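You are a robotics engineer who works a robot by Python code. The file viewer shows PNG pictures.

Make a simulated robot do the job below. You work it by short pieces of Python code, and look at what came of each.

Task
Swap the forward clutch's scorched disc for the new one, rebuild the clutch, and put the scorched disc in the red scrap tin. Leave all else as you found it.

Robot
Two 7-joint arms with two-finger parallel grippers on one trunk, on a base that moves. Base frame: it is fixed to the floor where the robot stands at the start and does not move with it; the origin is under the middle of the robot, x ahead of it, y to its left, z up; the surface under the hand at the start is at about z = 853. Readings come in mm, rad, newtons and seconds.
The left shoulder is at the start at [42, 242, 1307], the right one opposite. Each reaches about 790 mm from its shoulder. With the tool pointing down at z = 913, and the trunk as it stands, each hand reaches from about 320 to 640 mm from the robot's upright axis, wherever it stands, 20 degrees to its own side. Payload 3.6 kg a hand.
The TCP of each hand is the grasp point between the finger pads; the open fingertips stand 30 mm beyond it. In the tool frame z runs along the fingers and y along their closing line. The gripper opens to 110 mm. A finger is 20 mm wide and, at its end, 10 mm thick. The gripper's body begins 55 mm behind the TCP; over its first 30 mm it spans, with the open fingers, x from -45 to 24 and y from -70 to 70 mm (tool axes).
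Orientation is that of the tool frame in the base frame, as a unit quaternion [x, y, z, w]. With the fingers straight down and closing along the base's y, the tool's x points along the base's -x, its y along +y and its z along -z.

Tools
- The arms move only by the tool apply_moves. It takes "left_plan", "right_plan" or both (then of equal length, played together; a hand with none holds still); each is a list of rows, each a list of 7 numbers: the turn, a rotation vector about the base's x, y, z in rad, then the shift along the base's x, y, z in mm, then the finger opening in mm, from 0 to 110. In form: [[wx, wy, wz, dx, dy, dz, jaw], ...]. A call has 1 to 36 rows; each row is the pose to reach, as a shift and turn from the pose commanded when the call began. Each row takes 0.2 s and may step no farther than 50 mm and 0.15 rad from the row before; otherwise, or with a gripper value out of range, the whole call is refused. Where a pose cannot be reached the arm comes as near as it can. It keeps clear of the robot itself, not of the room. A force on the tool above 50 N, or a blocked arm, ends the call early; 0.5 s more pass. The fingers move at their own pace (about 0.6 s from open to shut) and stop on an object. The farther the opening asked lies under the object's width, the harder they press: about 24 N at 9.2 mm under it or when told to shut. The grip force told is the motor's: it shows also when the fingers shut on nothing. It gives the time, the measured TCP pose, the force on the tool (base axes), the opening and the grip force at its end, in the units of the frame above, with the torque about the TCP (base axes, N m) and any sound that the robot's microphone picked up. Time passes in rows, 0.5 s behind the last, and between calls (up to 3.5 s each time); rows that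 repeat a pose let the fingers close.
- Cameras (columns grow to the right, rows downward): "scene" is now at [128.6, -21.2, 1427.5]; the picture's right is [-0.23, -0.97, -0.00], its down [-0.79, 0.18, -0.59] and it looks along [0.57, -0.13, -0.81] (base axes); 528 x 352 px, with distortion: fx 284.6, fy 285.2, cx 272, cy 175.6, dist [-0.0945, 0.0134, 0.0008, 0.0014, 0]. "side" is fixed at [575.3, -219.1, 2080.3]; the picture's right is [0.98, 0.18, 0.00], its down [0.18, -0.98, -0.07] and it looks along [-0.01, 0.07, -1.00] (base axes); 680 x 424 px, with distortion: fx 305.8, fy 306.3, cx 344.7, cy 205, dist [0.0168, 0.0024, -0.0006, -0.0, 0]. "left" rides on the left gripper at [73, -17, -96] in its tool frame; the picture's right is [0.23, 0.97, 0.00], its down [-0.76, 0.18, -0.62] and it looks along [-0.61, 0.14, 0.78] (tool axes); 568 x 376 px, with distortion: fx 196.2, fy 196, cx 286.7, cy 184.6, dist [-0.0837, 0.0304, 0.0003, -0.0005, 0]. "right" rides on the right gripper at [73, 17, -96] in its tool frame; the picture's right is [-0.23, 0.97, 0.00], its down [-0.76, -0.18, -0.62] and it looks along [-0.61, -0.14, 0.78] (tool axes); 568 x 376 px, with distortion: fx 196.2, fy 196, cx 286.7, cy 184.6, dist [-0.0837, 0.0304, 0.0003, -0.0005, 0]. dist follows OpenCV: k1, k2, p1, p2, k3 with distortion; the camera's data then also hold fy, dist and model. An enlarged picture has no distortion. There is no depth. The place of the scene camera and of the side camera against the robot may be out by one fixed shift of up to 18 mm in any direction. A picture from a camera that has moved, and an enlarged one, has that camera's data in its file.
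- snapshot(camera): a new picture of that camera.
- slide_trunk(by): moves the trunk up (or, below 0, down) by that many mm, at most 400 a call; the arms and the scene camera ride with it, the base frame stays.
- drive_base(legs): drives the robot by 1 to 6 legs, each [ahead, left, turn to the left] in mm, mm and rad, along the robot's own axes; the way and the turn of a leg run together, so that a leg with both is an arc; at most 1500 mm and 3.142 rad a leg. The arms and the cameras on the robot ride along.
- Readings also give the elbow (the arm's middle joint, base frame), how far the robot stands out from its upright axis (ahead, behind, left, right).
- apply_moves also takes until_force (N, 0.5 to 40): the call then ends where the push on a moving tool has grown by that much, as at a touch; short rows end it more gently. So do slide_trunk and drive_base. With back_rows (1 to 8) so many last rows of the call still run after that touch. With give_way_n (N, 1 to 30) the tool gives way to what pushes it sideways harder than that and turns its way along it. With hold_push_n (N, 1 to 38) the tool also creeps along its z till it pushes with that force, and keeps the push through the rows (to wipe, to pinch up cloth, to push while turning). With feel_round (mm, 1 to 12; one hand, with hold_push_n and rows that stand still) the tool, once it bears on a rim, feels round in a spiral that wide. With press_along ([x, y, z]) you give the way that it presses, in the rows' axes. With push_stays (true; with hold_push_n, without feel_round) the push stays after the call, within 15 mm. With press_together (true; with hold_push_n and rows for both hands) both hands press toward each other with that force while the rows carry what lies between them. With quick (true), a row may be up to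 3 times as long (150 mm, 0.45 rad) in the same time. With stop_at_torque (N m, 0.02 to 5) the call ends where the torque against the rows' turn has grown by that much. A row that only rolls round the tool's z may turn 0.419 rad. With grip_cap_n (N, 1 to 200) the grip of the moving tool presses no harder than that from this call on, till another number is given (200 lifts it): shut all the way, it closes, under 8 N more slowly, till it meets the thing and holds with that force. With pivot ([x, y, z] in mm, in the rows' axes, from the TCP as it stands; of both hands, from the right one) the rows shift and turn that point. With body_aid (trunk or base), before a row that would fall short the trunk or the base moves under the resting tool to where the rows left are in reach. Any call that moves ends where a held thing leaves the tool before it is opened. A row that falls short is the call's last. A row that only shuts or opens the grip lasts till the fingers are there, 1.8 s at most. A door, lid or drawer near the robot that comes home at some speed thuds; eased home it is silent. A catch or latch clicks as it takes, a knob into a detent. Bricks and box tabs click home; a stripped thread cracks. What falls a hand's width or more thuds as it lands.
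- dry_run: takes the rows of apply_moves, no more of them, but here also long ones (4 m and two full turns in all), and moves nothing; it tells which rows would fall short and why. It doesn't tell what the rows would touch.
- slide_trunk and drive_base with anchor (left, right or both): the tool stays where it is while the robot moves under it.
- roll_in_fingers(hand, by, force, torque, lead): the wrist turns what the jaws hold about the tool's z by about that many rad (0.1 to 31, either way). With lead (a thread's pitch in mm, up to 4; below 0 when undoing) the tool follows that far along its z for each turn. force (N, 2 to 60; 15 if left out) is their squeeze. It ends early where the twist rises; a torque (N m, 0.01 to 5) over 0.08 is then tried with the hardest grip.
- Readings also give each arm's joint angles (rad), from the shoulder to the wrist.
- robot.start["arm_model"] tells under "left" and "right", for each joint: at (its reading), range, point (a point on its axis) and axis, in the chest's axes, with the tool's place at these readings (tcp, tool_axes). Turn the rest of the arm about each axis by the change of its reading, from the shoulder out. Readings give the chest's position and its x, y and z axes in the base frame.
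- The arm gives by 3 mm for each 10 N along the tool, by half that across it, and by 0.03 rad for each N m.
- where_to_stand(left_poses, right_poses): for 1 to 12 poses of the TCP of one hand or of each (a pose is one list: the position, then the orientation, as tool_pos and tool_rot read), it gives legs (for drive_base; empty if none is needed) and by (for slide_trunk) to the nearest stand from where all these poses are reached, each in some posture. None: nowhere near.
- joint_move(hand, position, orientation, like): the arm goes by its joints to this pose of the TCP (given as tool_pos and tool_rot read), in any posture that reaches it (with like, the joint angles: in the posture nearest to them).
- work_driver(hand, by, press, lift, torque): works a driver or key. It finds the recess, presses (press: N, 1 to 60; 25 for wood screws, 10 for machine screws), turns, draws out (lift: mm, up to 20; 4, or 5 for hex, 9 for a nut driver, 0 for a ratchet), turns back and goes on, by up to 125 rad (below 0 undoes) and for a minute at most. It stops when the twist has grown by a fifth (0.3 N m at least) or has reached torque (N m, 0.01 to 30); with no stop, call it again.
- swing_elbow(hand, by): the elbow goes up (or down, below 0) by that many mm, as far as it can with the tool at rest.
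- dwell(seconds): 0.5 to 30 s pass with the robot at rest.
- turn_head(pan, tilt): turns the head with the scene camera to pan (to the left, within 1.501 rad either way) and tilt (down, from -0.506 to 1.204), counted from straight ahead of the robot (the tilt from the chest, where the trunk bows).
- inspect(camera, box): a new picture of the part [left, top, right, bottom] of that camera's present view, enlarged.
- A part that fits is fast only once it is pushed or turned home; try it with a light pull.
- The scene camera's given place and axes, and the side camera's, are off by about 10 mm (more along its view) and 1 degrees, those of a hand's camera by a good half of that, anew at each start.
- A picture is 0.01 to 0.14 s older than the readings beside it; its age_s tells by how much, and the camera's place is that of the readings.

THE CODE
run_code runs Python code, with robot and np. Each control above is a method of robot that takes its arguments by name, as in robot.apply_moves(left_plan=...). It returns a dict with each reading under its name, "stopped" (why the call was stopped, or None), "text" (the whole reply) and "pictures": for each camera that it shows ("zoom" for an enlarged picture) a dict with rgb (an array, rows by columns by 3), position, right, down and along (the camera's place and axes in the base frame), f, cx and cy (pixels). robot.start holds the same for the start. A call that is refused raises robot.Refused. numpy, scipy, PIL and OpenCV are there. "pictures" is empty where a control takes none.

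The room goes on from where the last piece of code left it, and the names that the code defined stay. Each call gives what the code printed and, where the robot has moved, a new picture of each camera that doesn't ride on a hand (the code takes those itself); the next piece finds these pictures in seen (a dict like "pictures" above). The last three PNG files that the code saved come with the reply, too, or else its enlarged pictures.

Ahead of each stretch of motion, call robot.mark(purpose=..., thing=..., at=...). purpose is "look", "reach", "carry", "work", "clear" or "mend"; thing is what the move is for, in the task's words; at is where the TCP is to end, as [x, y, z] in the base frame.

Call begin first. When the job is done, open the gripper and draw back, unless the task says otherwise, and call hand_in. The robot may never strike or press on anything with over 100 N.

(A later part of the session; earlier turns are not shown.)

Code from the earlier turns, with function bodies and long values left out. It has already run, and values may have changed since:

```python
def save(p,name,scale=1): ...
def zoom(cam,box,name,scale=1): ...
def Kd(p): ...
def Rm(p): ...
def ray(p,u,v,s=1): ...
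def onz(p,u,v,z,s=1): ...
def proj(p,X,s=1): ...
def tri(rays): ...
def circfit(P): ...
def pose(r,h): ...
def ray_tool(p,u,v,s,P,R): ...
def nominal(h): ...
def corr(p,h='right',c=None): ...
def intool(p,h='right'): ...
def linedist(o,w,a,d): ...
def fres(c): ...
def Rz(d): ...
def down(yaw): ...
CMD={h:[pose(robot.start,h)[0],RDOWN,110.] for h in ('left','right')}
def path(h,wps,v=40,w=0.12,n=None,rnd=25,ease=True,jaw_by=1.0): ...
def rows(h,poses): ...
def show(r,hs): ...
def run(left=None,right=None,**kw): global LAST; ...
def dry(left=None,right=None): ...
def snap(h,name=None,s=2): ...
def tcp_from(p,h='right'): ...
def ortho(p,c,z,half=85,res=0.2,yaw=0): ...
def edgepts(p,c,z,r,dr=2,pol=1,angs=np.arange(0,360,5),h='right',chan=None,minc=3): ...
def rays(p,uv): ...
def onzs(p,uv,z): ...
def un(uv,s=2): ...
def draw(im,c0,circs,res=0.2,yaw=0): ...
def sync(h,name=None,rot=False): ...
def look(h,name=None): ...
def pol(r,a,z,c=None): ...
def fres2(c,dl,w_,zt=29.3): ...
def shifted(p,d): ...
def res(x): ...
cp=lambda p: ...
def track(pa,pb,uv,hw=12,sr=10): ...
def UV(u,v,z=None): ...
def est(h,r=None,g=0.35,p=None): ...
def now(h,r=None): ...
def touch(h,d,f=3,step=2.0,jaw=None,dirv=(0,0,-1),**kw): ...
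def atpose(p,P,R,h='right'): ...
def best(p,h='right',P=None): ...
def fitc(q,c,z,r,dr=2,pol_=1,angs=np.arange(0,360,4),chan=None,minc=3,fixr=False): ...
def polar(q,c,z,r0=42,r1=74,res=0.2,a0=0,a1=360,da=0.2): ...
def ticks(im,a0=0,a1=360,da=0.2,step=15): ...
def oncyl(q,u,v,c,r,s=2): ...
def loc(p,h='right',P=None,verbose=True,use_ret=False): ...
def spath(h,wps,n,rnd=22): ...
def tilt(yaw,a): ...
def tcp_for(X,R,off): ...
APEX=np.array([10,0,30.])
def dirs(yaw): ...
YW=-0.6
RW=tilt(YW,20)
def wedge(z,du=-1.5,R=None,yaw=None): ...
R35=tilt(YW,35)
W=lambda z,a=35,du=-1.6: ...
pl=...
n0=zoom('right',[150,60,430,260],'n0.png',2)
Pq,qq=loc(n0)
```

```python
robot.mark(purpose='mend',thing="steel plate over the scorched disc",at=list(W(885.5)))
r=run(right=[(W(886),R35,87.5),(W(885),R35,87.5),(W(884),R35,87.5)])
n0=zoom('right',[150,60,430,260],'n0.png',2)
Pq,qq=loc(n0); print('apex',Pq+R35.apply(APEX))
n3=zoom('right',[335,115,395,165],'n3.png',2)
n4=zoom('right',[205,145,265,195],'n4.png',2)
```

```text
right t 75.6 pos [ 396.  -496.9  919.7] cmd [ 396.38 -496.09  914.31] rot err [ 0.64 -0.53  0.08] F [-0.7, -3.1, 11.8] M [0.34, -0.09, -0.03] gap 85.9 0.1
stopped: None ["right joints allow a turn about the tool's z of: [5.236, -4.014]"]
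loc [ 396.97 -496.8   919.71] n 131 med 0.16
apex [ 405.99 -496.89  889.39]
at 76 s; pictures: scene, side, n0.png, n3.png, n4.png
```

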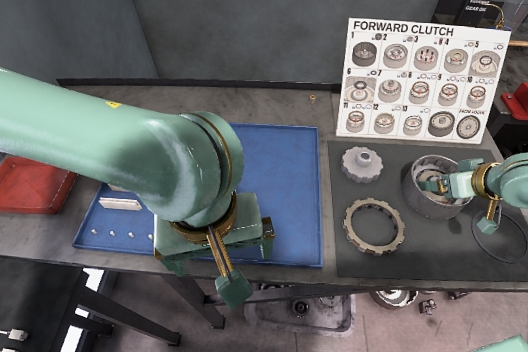

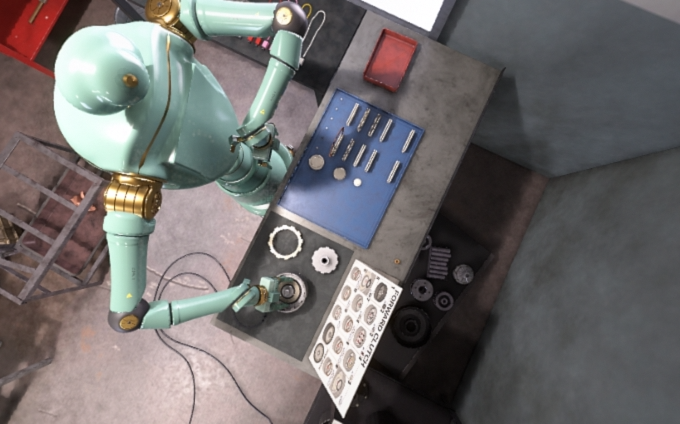

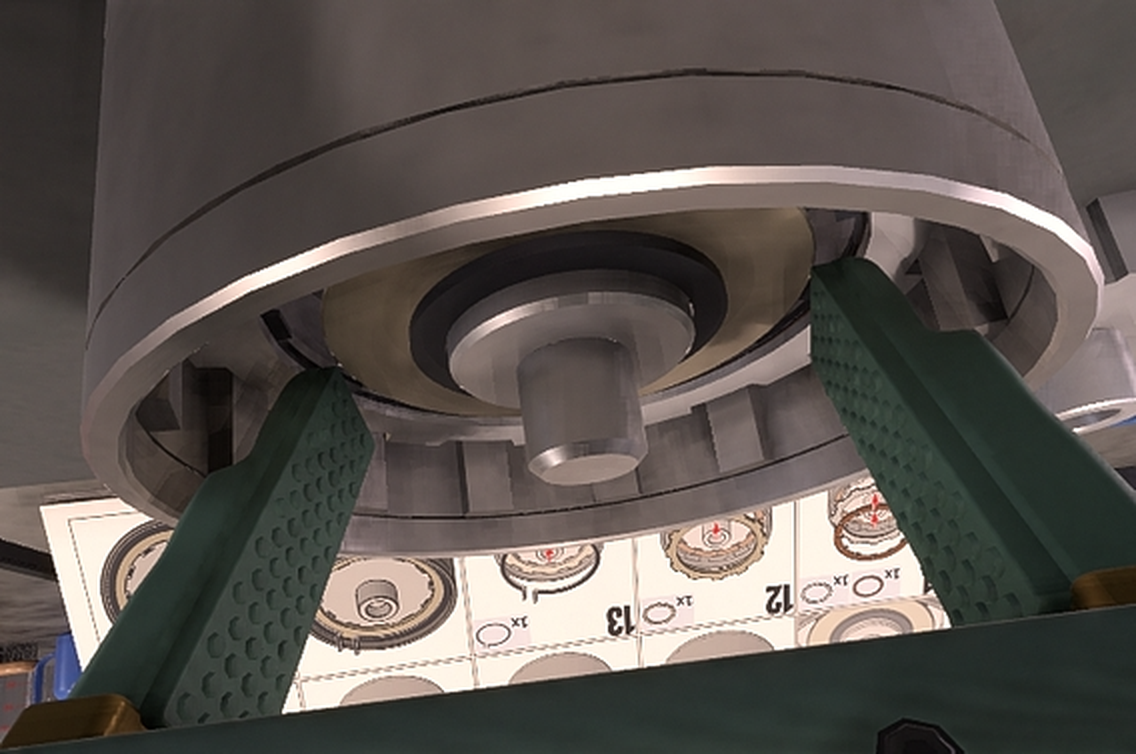

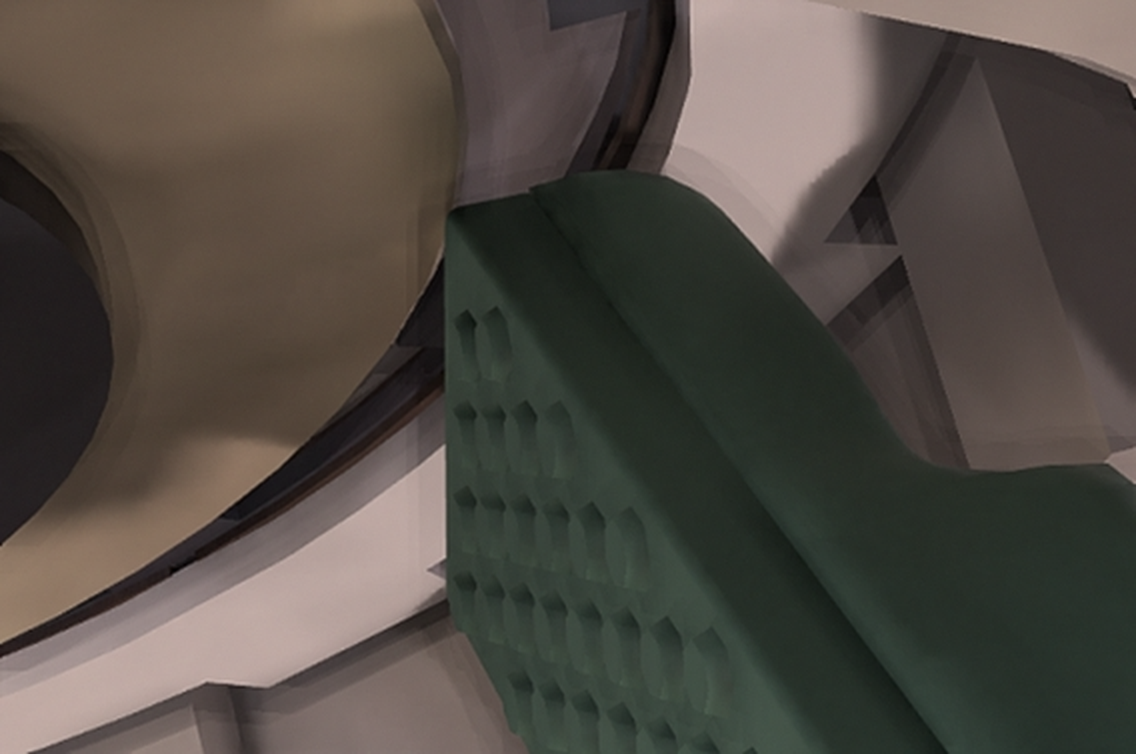

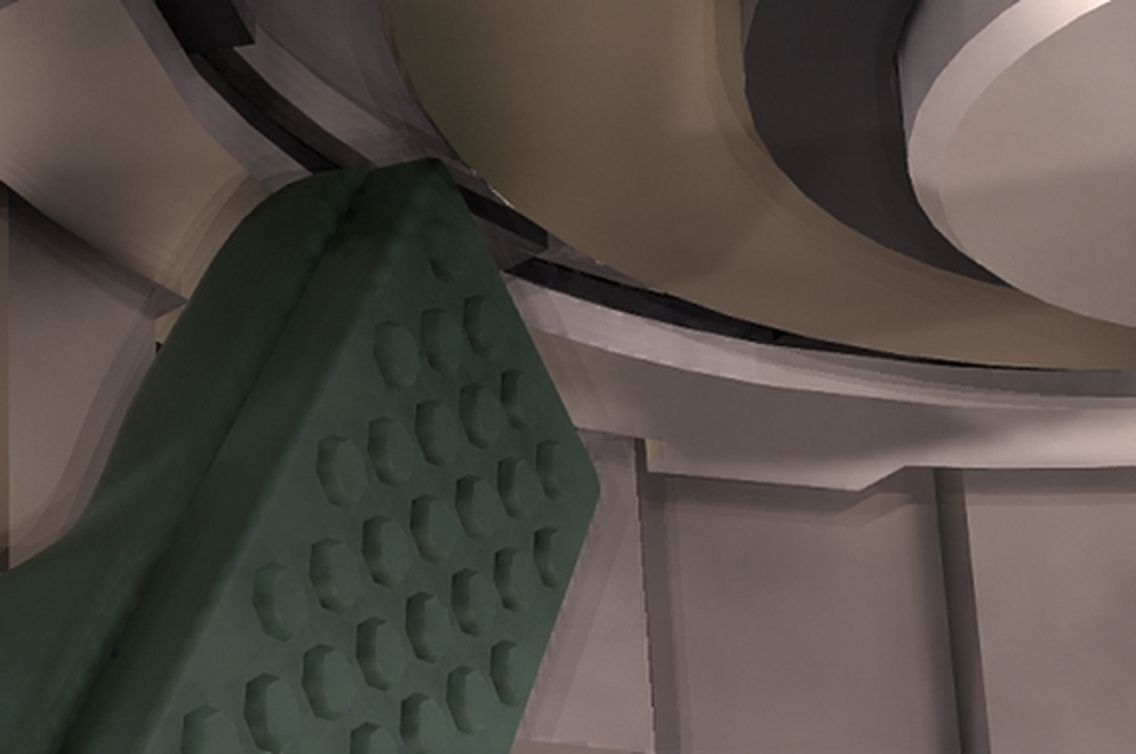

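```python
vv=np.array([0,1.,0])
r=run(right=[(W(887)+1.0*vv,R35,87.5),(W(887.8)+2.2*vv,R35,87.5),(W(887)+2.2*vv,R35,87.5),(W(886)+1.2*vv,R35,87.5),(W(885)+0.4*vv,R35,87.5)])
n0=zoom('right',[150,60,430,260],'n0.png',2)
Pq,qq=loc(n0); print('apex',Pq+R35.apply(APEX))
n3=zoom('right',[335,115,395,165],'n3.png',2)
n4=zoom('right',[205,145,265,195],'n4.png',2)
```

```text
right t 76.9 pos [ 395.2 -496.6  919.5] cmd [ 396.38 -495.69  915.31] rot err [ 0.57 -0.17  0.3 ] F [-1.6, -1.5, 6.9] M [0.3, -0.08, 0.03] gap 87.3 0.1
stopped: None ["right joints allow a turn about the tool's z of: [5.236, -4.014]"]
loc [ 396.33 -495.39  918.79] n 101 med 0.12
apex [ 405.35 -495.48  888.48]
at 77 s; pictures: scene, side, n0.png, n3.png, n4.png
```

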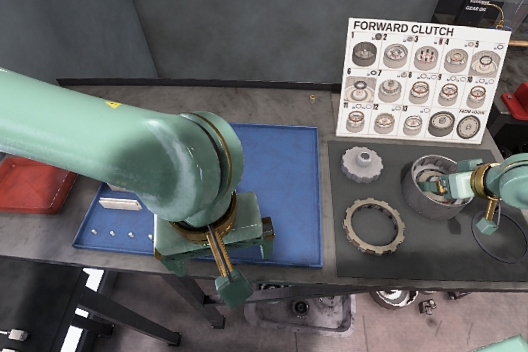

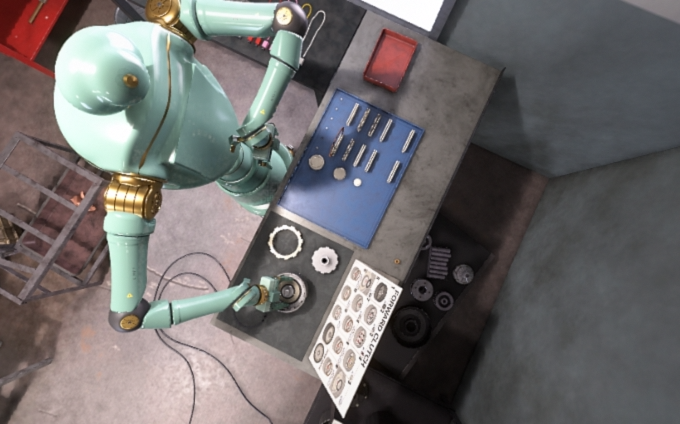

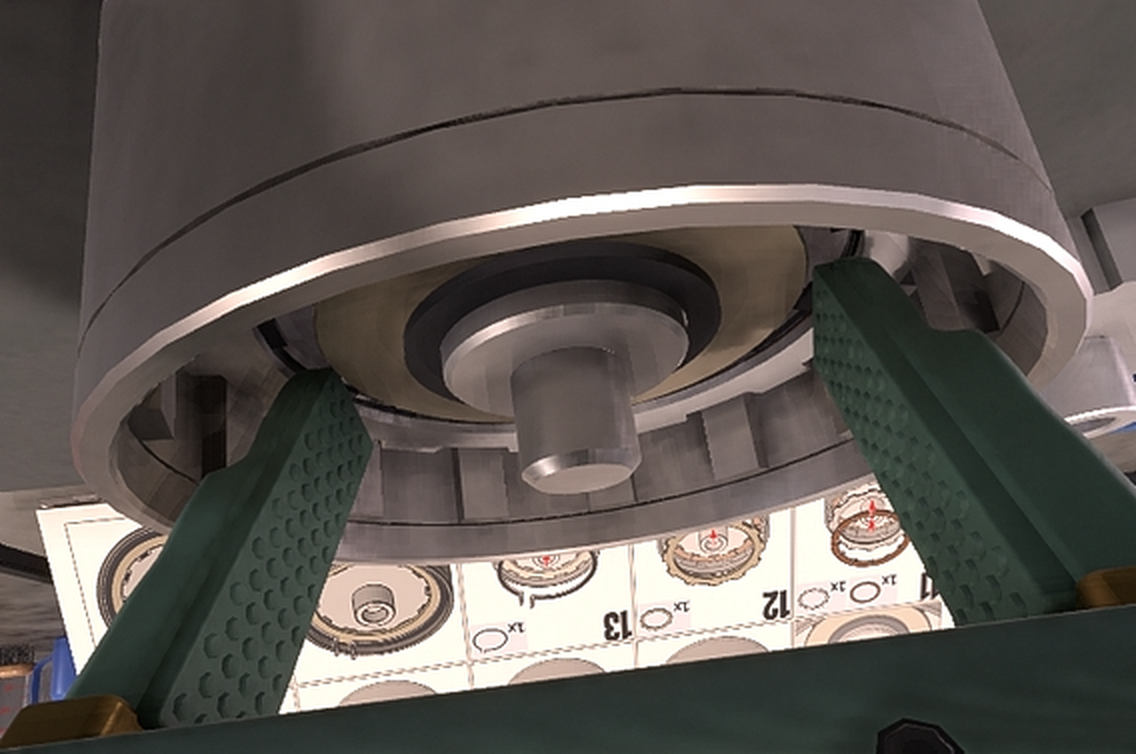

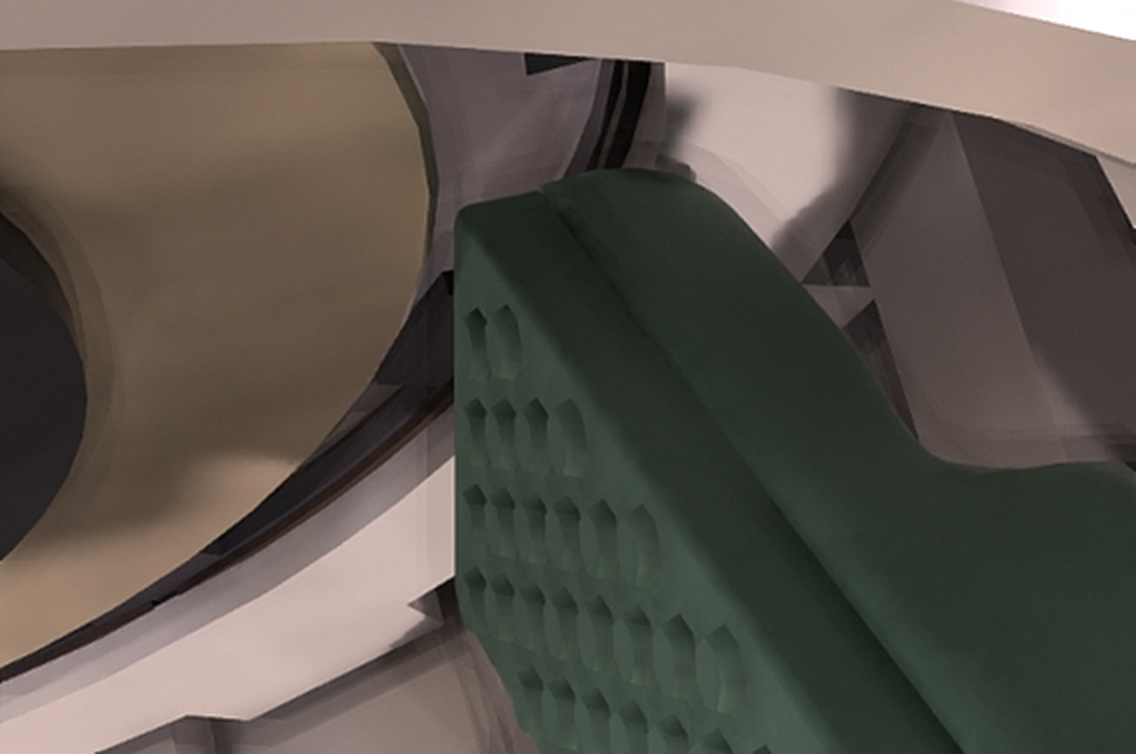

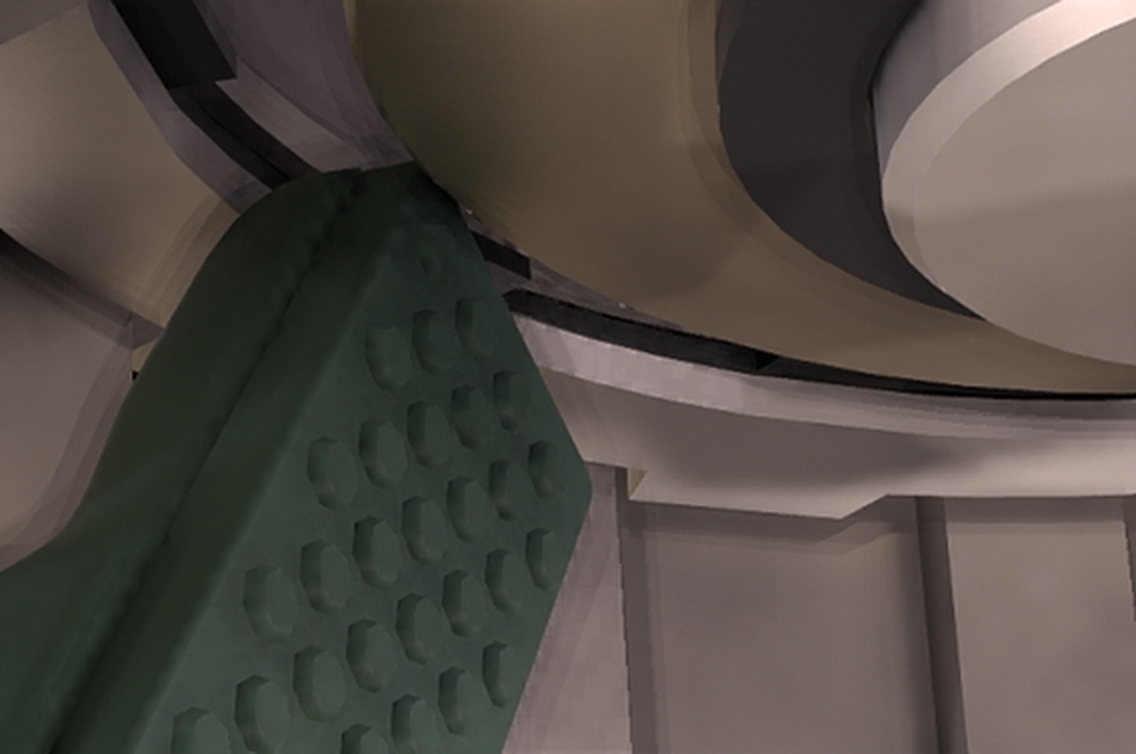

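```python
robot.mark(purpose='reach',thing="steel plate over the scorched disc",at=list(W(885.5)))
r=run(right=[(W(885),R35,83),(W(884),R35,83),(W(883),R35,83)])
n0=zoom('right',[150,60,430,260],'n0.png',2)
Pq,qq=loc(n0); print('apex',Pq+R35.apply(APEX))
n3=zoom('right',[335,115,395,165],'n3.png',2)
n4=zoom('right',[205,145,265,195],'n4.png',2)
```

```text
right t 77.6 pos [ 395.3 -496.7  916.4] cmd [ 396.38 -496.09  913.31] rot err [ 0.35 -0.28  0.23] F [-1.6, 1.4, 5.6] M [0.14, -0.05, 0.03] gap 84.9 5.9
stopped: None ["right joints allow a turn about the tool's z of: [5.236, -4.014]"]
loc [ 398.79 -496.73  915.38] n 96 med 0.4
apex [ 407.81 -496.82  885.07]
at 78 s; pictures: scene, side, n0.png, n3.png, n4.png
```

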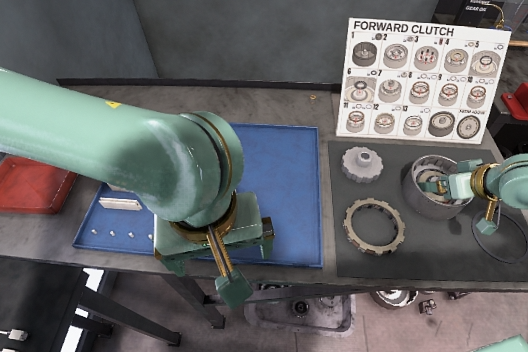

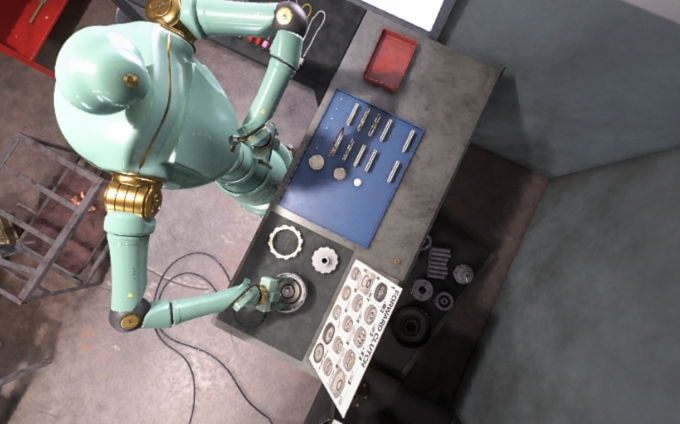

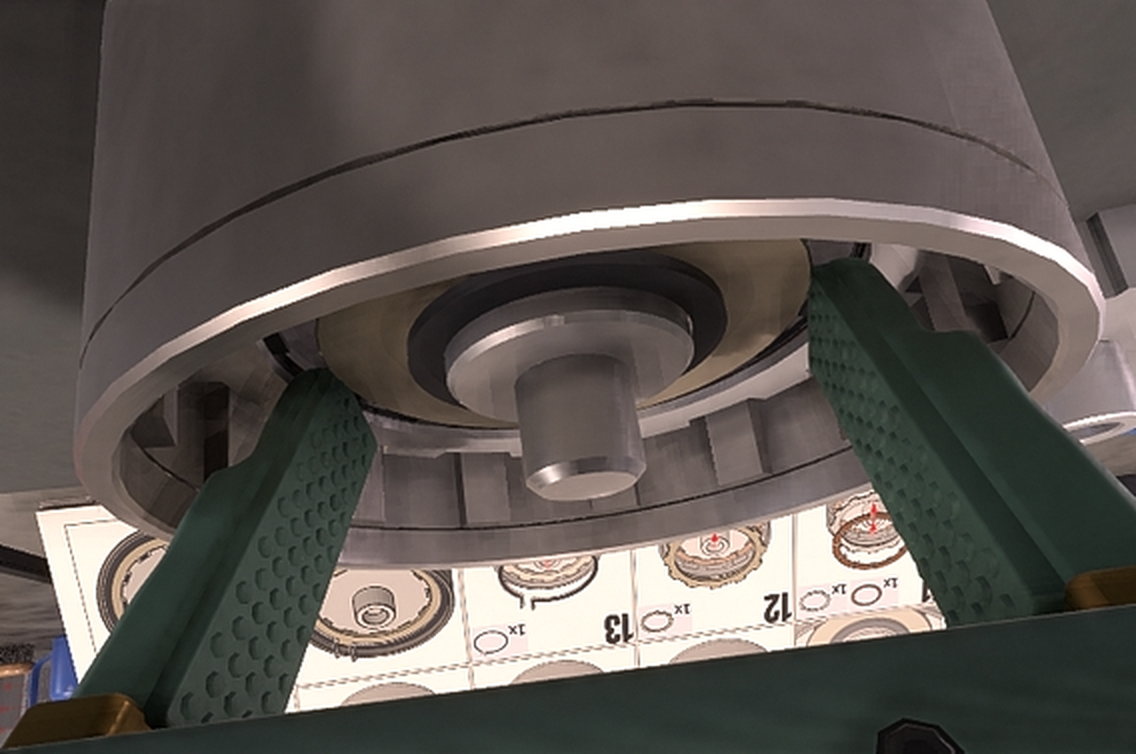

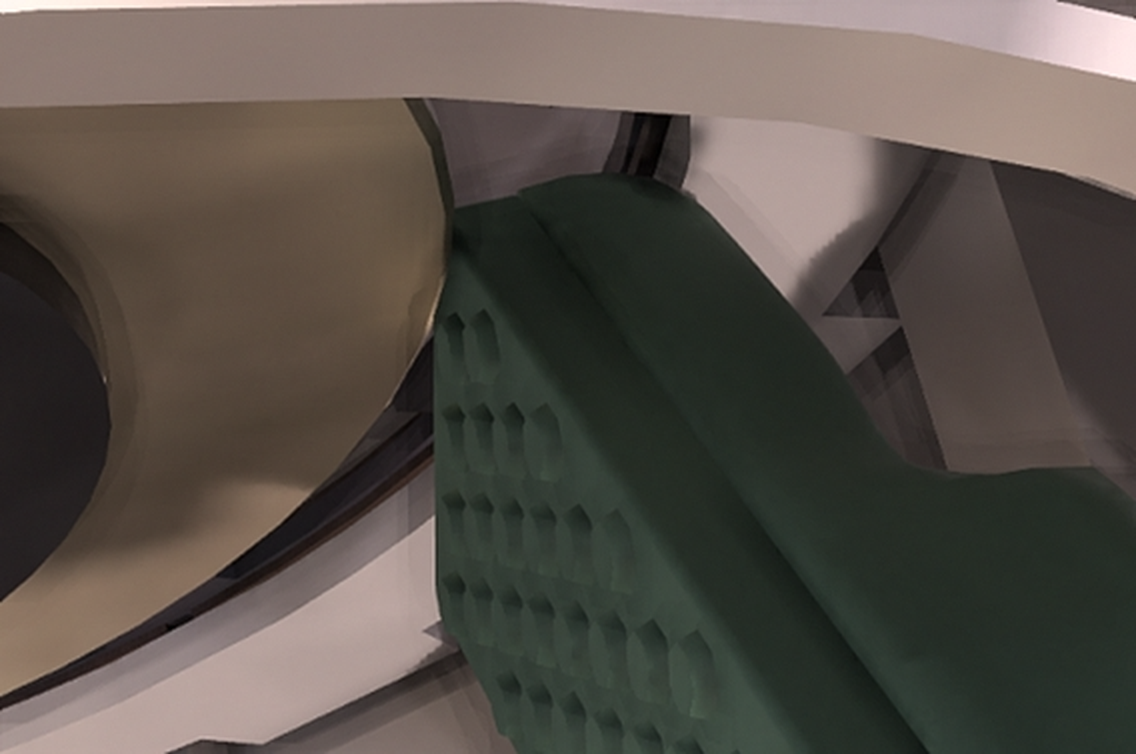

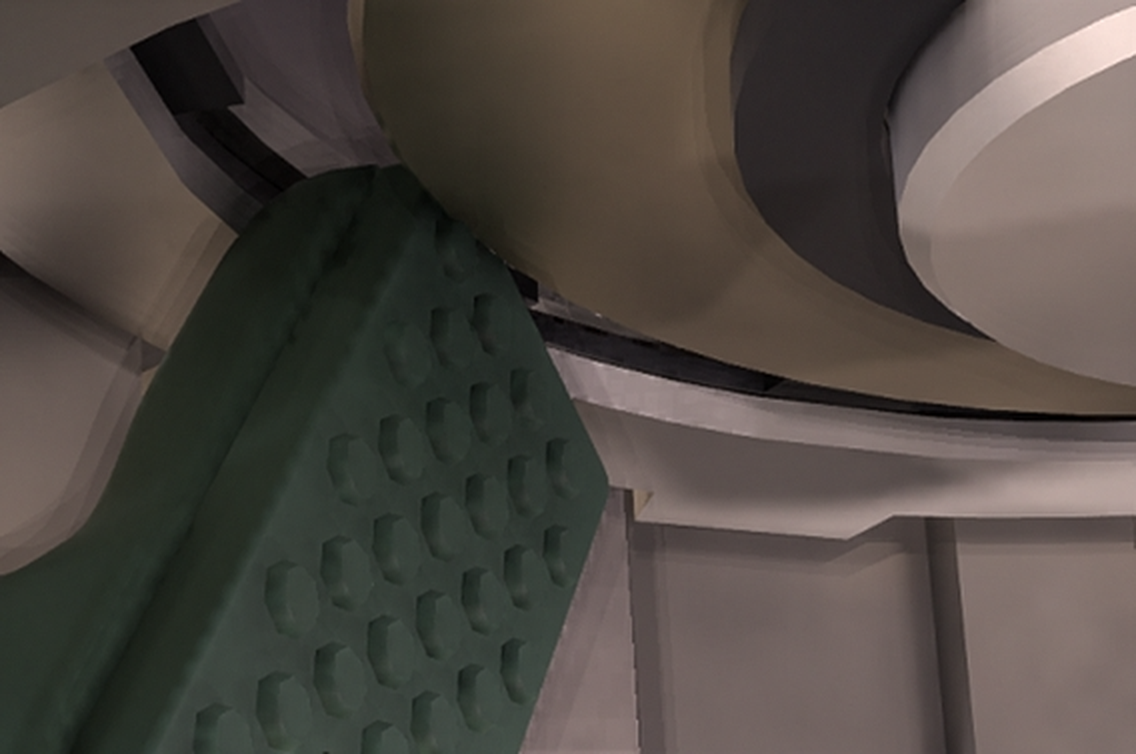

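```python
robot.mark(purpose='reach',thing="steel plate over the scorched disc",at=list(W(885.5)))
r=run(right=[(W(884.5),R35,86),(W(885.3),R35,91)])
n0=zoom('right',[150,60,430,260],'n0.png',2)
Pq,qq=loc(n0); print('apex',Pq+R35.apply(APEX))
if r['right_finger_gap']<89.5:
    robot.mark(purpose='carry',thing="steel plate over the scorched disc",at=list(W(906)))
    r=run(right=[(W(z),R35,91) for z in (887.5,891,896,901,905,906)])
    n3=zoom('right',[150,60,430,260],'n3.png',2)
    Pq,qq=loc(n3); print('apex',Pq+R35.apply(APEX))
    n1=zoom('scene',[405,150,475,215],'n1.png',2)
```

```text
right t 78.1 pos [ 395.5 -497.2  916.5] cmd [ 396.38 -496.09  915.61] rot err [ 0.18 -0.28  0.42] F [-0.6, 0.6, 3.0] M [0.25, -0.07, 0.03] gap 87.9 0.1
stopped: None ["right joints allow a turn about the tool's z of: [5.236, -4.014]"]
loc [ 398.87 -497.18  915.56] n 88 med 0.33
apex [ 407.89 -497.28  885.25]
right t 79.6 pos [ 395.4 -496.   935.8] cmd [ 396.38 -496.09  936.31] rot err [ 0.18 -0.17  0.42] F [0.3, 3.5, -2.1] M [0.22, -0.03, 0.01] gap 87.8 0.1
stopped: None ["right joints allow a turn about the tool's z of: [5.236, -4.014]"]
loc [ 396.86 -496.86  935.68] n 136 med 0.2
apex [ 405.87 -496.95  905.37]
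at 80 s; pictures: scene, side, n0.png, n3.png, n1.png
```

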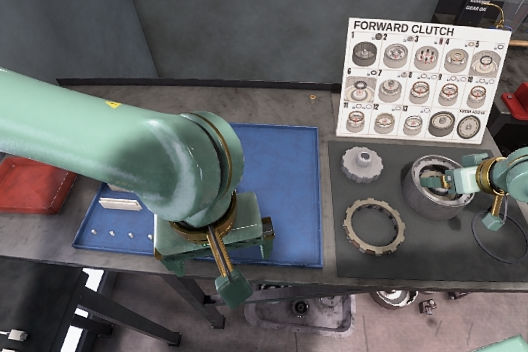

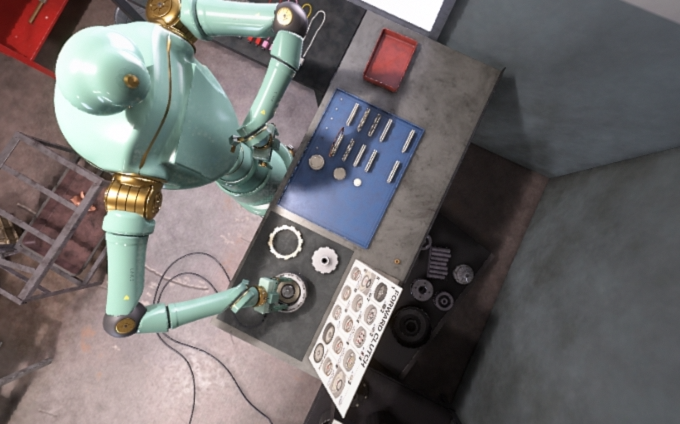

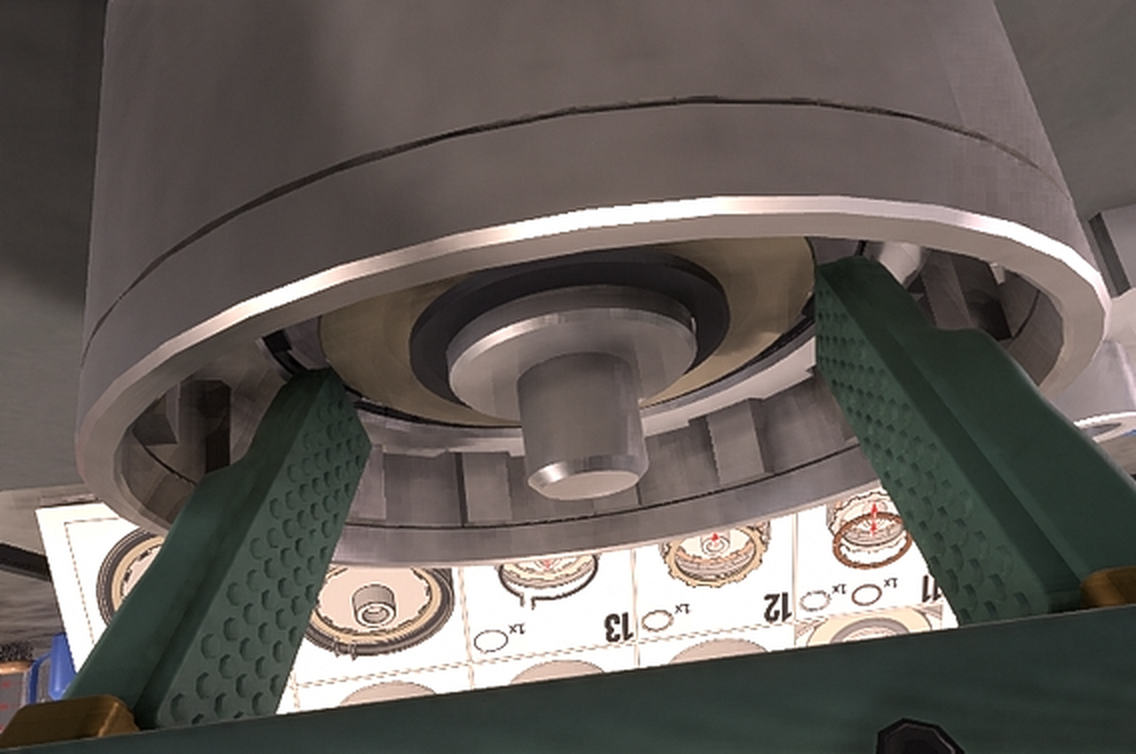

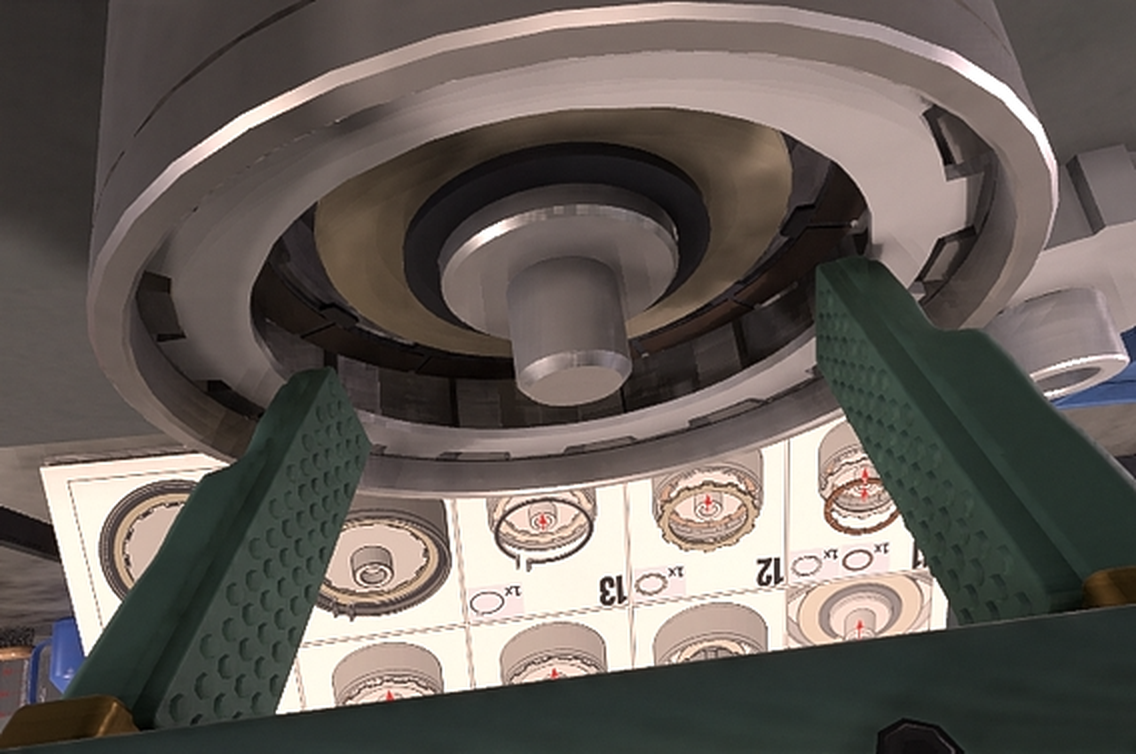

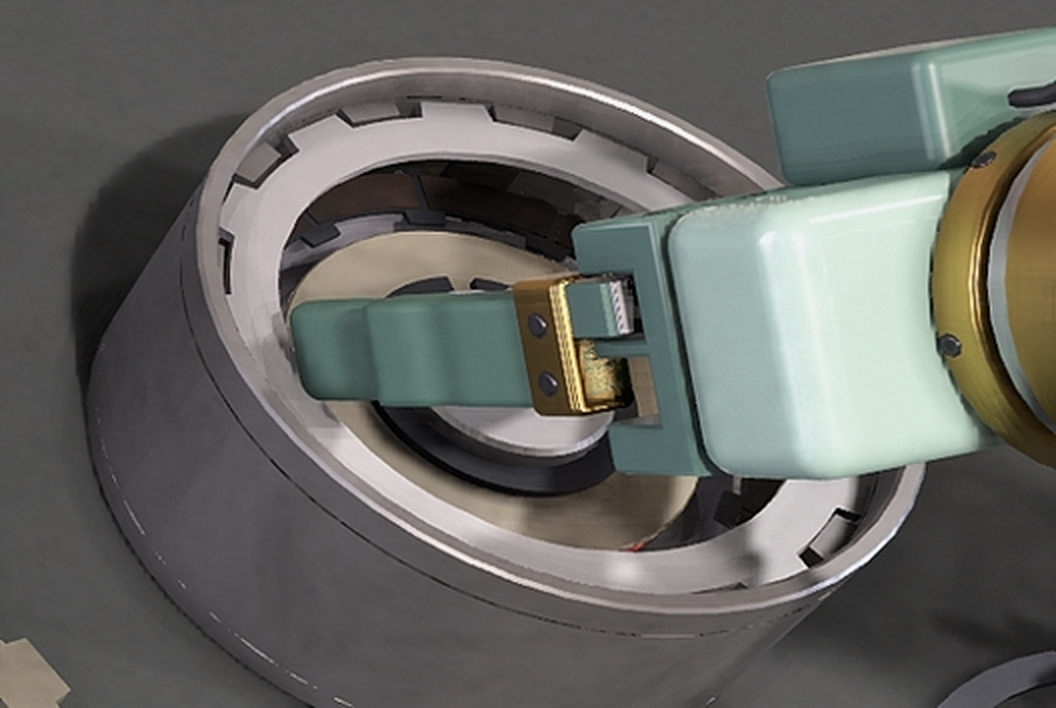

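```python
S2_IN=n3; S2_q=qq
T1=UV(70,372)
Wat=lambda xy,z,R=R35: tcp_for([xy[0],xy[1],z],R,APEX)
robot.mark(purpose='carry',thing="steel plate over the scorched disc",at=list(Wat(T1,856)))
p0=CMD['right'][0]
plr=spath('right',[(W(918)+[0,0.8,0],None,None),(W(958)+[0,0.8,0],None,None),(Wat(T1,950),None,None),(Wat(T1,863),None,None)],19,rnd=16)
pll=spath('left',[([370,390,1090],down(-15),70)],19)
dry(left=pll,right=plr)
r=run(left=pll,right=plr)
r=touch('right',14,f=2.5,step=2)
print('apex',CMD['right'][0]+R35.apply(APEX))
n3=zoom('right',[150,60,430,260],'n3.png',2)
n1=zoom('scene',[230,125,340,215],'n1.png',2)
```

```text
every row is in reach
left t 84.7 pos [ 369.4  389.4 1089.5] cmd [ 370.  390. 1090.] rot err [-0.21  0.14  0.07] F [-0.4, -0.2, 0.6] M [-0.03, -0.04, -0.01] gap 69.8 0.0
right t 84.7 pos [ 563.5 -156.8  895.6] cmd [ 564.85 -156.34  893.31] rot err [-0.2   0.09 -0.3 ] F [-0.7, 0.3, -1.2] M [-0.01, 0.0, 0.04] gap 88.3 0.1
stopped: None ["left joints allow a turn about the tool's z of: [4.014, -2.094]", "right joints allow a turn about the tool's z of: [2.269, -5.236]"]
right t 86.5 pos [ 564.6 -156.2  883.7] cmd [ 564.6 -156.2  883.7] rot err [0. 0. 0.] F [-0.5, -0.4, 1.5] M [0.05, -0.01, 0.02] gap 88.3 0.2
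stopped: stopped in row 7 (right hand): the force on the tool changed by as much as was asked; the commanded pose now lies on the row's line, as far along as the tool got ["right joints allow a turn about the tool's z of: [2.094, -5.236]", "stopped in row 7 (right hand): the force on the tool changed by as much as was asked; the commanded pose now lies on the row's line, as far along as the tool got"]
touch at [ 565.38 -156.98  883.56]
apex [ 574.4  -157.07  853.25]
at 87 s; pictures: scene, side, n3.png, n1.png
```

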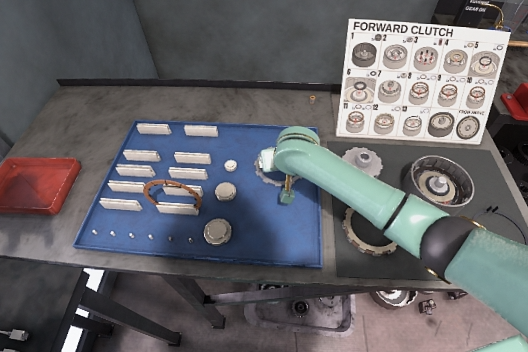

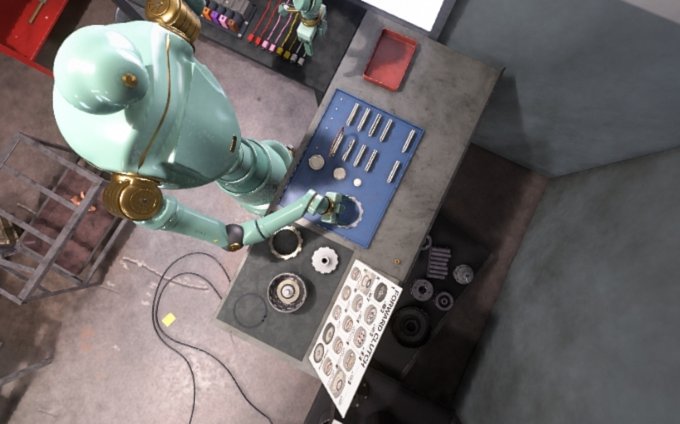

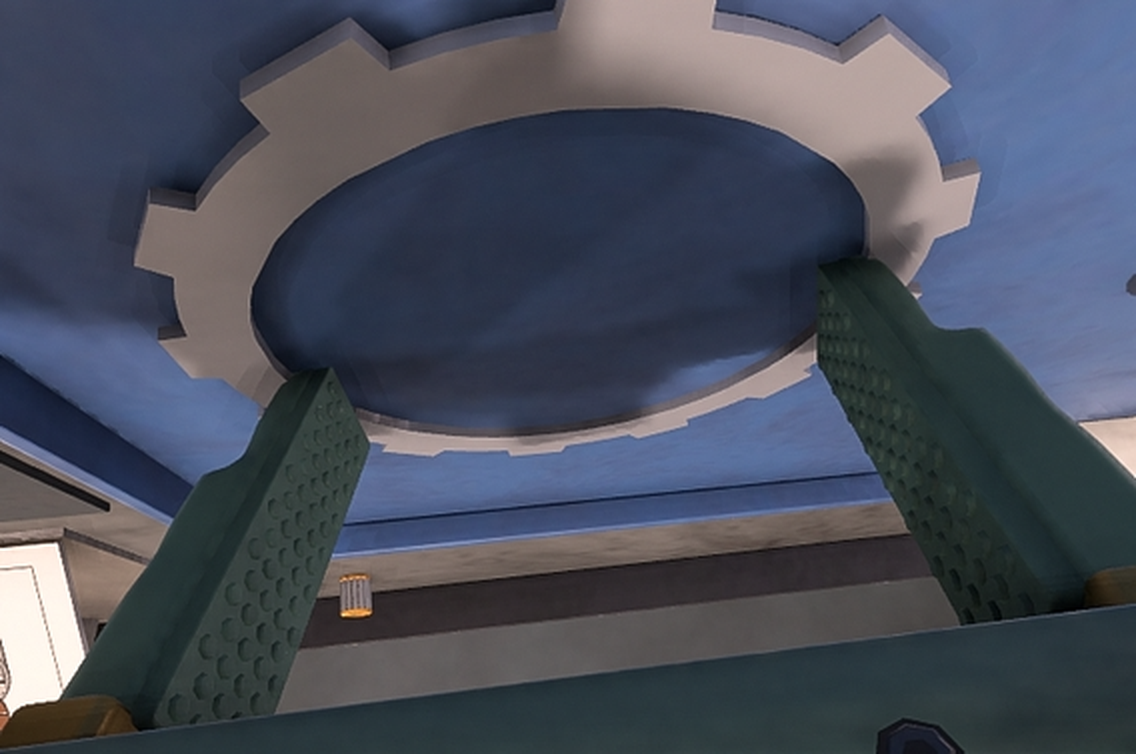

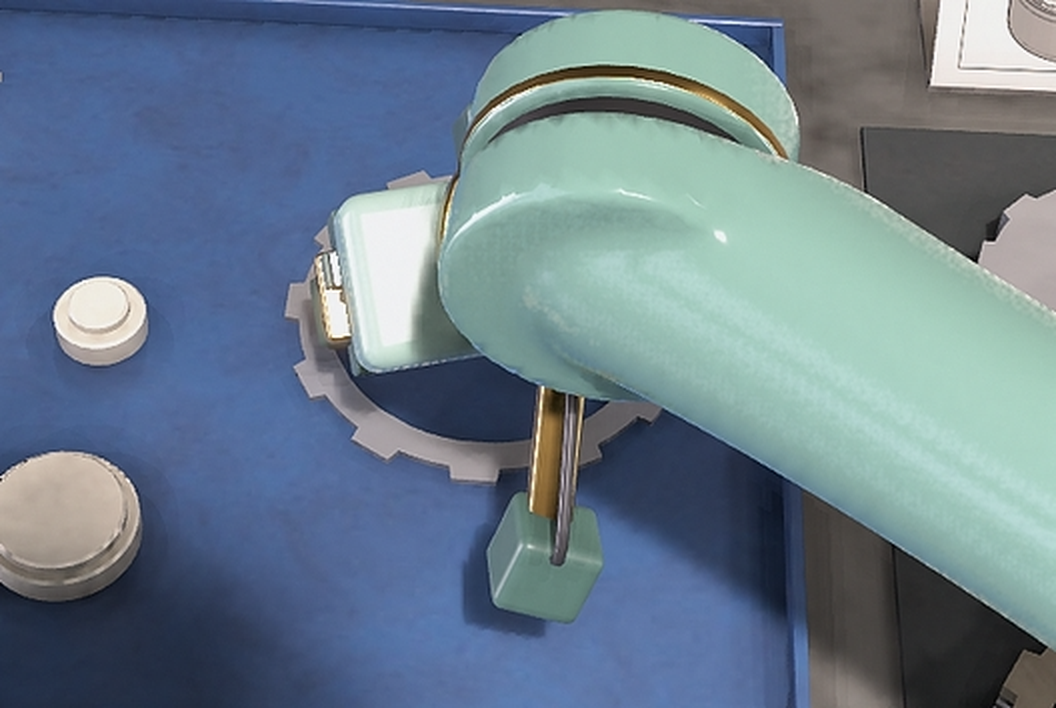

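```python
S2_SET=CMD['right'][0].copy(); S2_pic=n3
m4=zoom('side',[266,268,310,314],'m4.png',2)
p0=CMD['right'][0].copy()
robot.mark(purpose='clear',thing="steel plate over the scorched disc",at=list(p0+[0,0,25]))
r=run(right=[(p0+[0,0,1],R35,82),(p0+[0,0,5],R35,80),(p0+[0,0,25],R35,80)])
robot.mark(purpose='reach',thing="scorched disc",at=list(W(893)))
pl=spath('right',[(Wat(T1+[-15,-30],945),None,84),(W(948),None,91),(W(893.5),None,91)],14,rnd=16)
r=run(right=pl)
n0=zoom('right',[150,60,430,260],'n0.png',2)
Pq,qq=loc(n0); print('apex',Pq+R35.apply(APEX), 'readings',now('right'))
n2=zoom('side',[266,268,310,314],'n2.png',2)
```

```text
right t 88.3 pos [ 563.8 -157.5  911.4] cmd [ 565.38 -156.98  908.56] rot err [0.06 0.2  0.02] F [-0.6, -0.6, 0.1] M [0.0, -0.03, 0.03] gap 80.6 0.0
stopped: None ["right joints allow a turn about the tool's z of: [2.094, -5.236]"]
right t 91.6 pos [ 394.1 -496.4  923.2] cmd [ 396.38 -496.09  923.81] rot err [-0.3   0.2   0.02] F [0.5, 0.1, -0.5] M [0.0, 0.01, 0.02] gap 91.5 0.0
stopped: None ["right joints allow a turn about the tool's z of: [5.236, -4.014]"]
loc [ 395.43 -496.1   923.51] n 127 med 0.14
apex [ 404.44 -496.2   893.2 ] readings [ 394.3  -496.36  923.65]
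at 92 s; pictures: scene, side, m4.png, n0.png, n2.png
```

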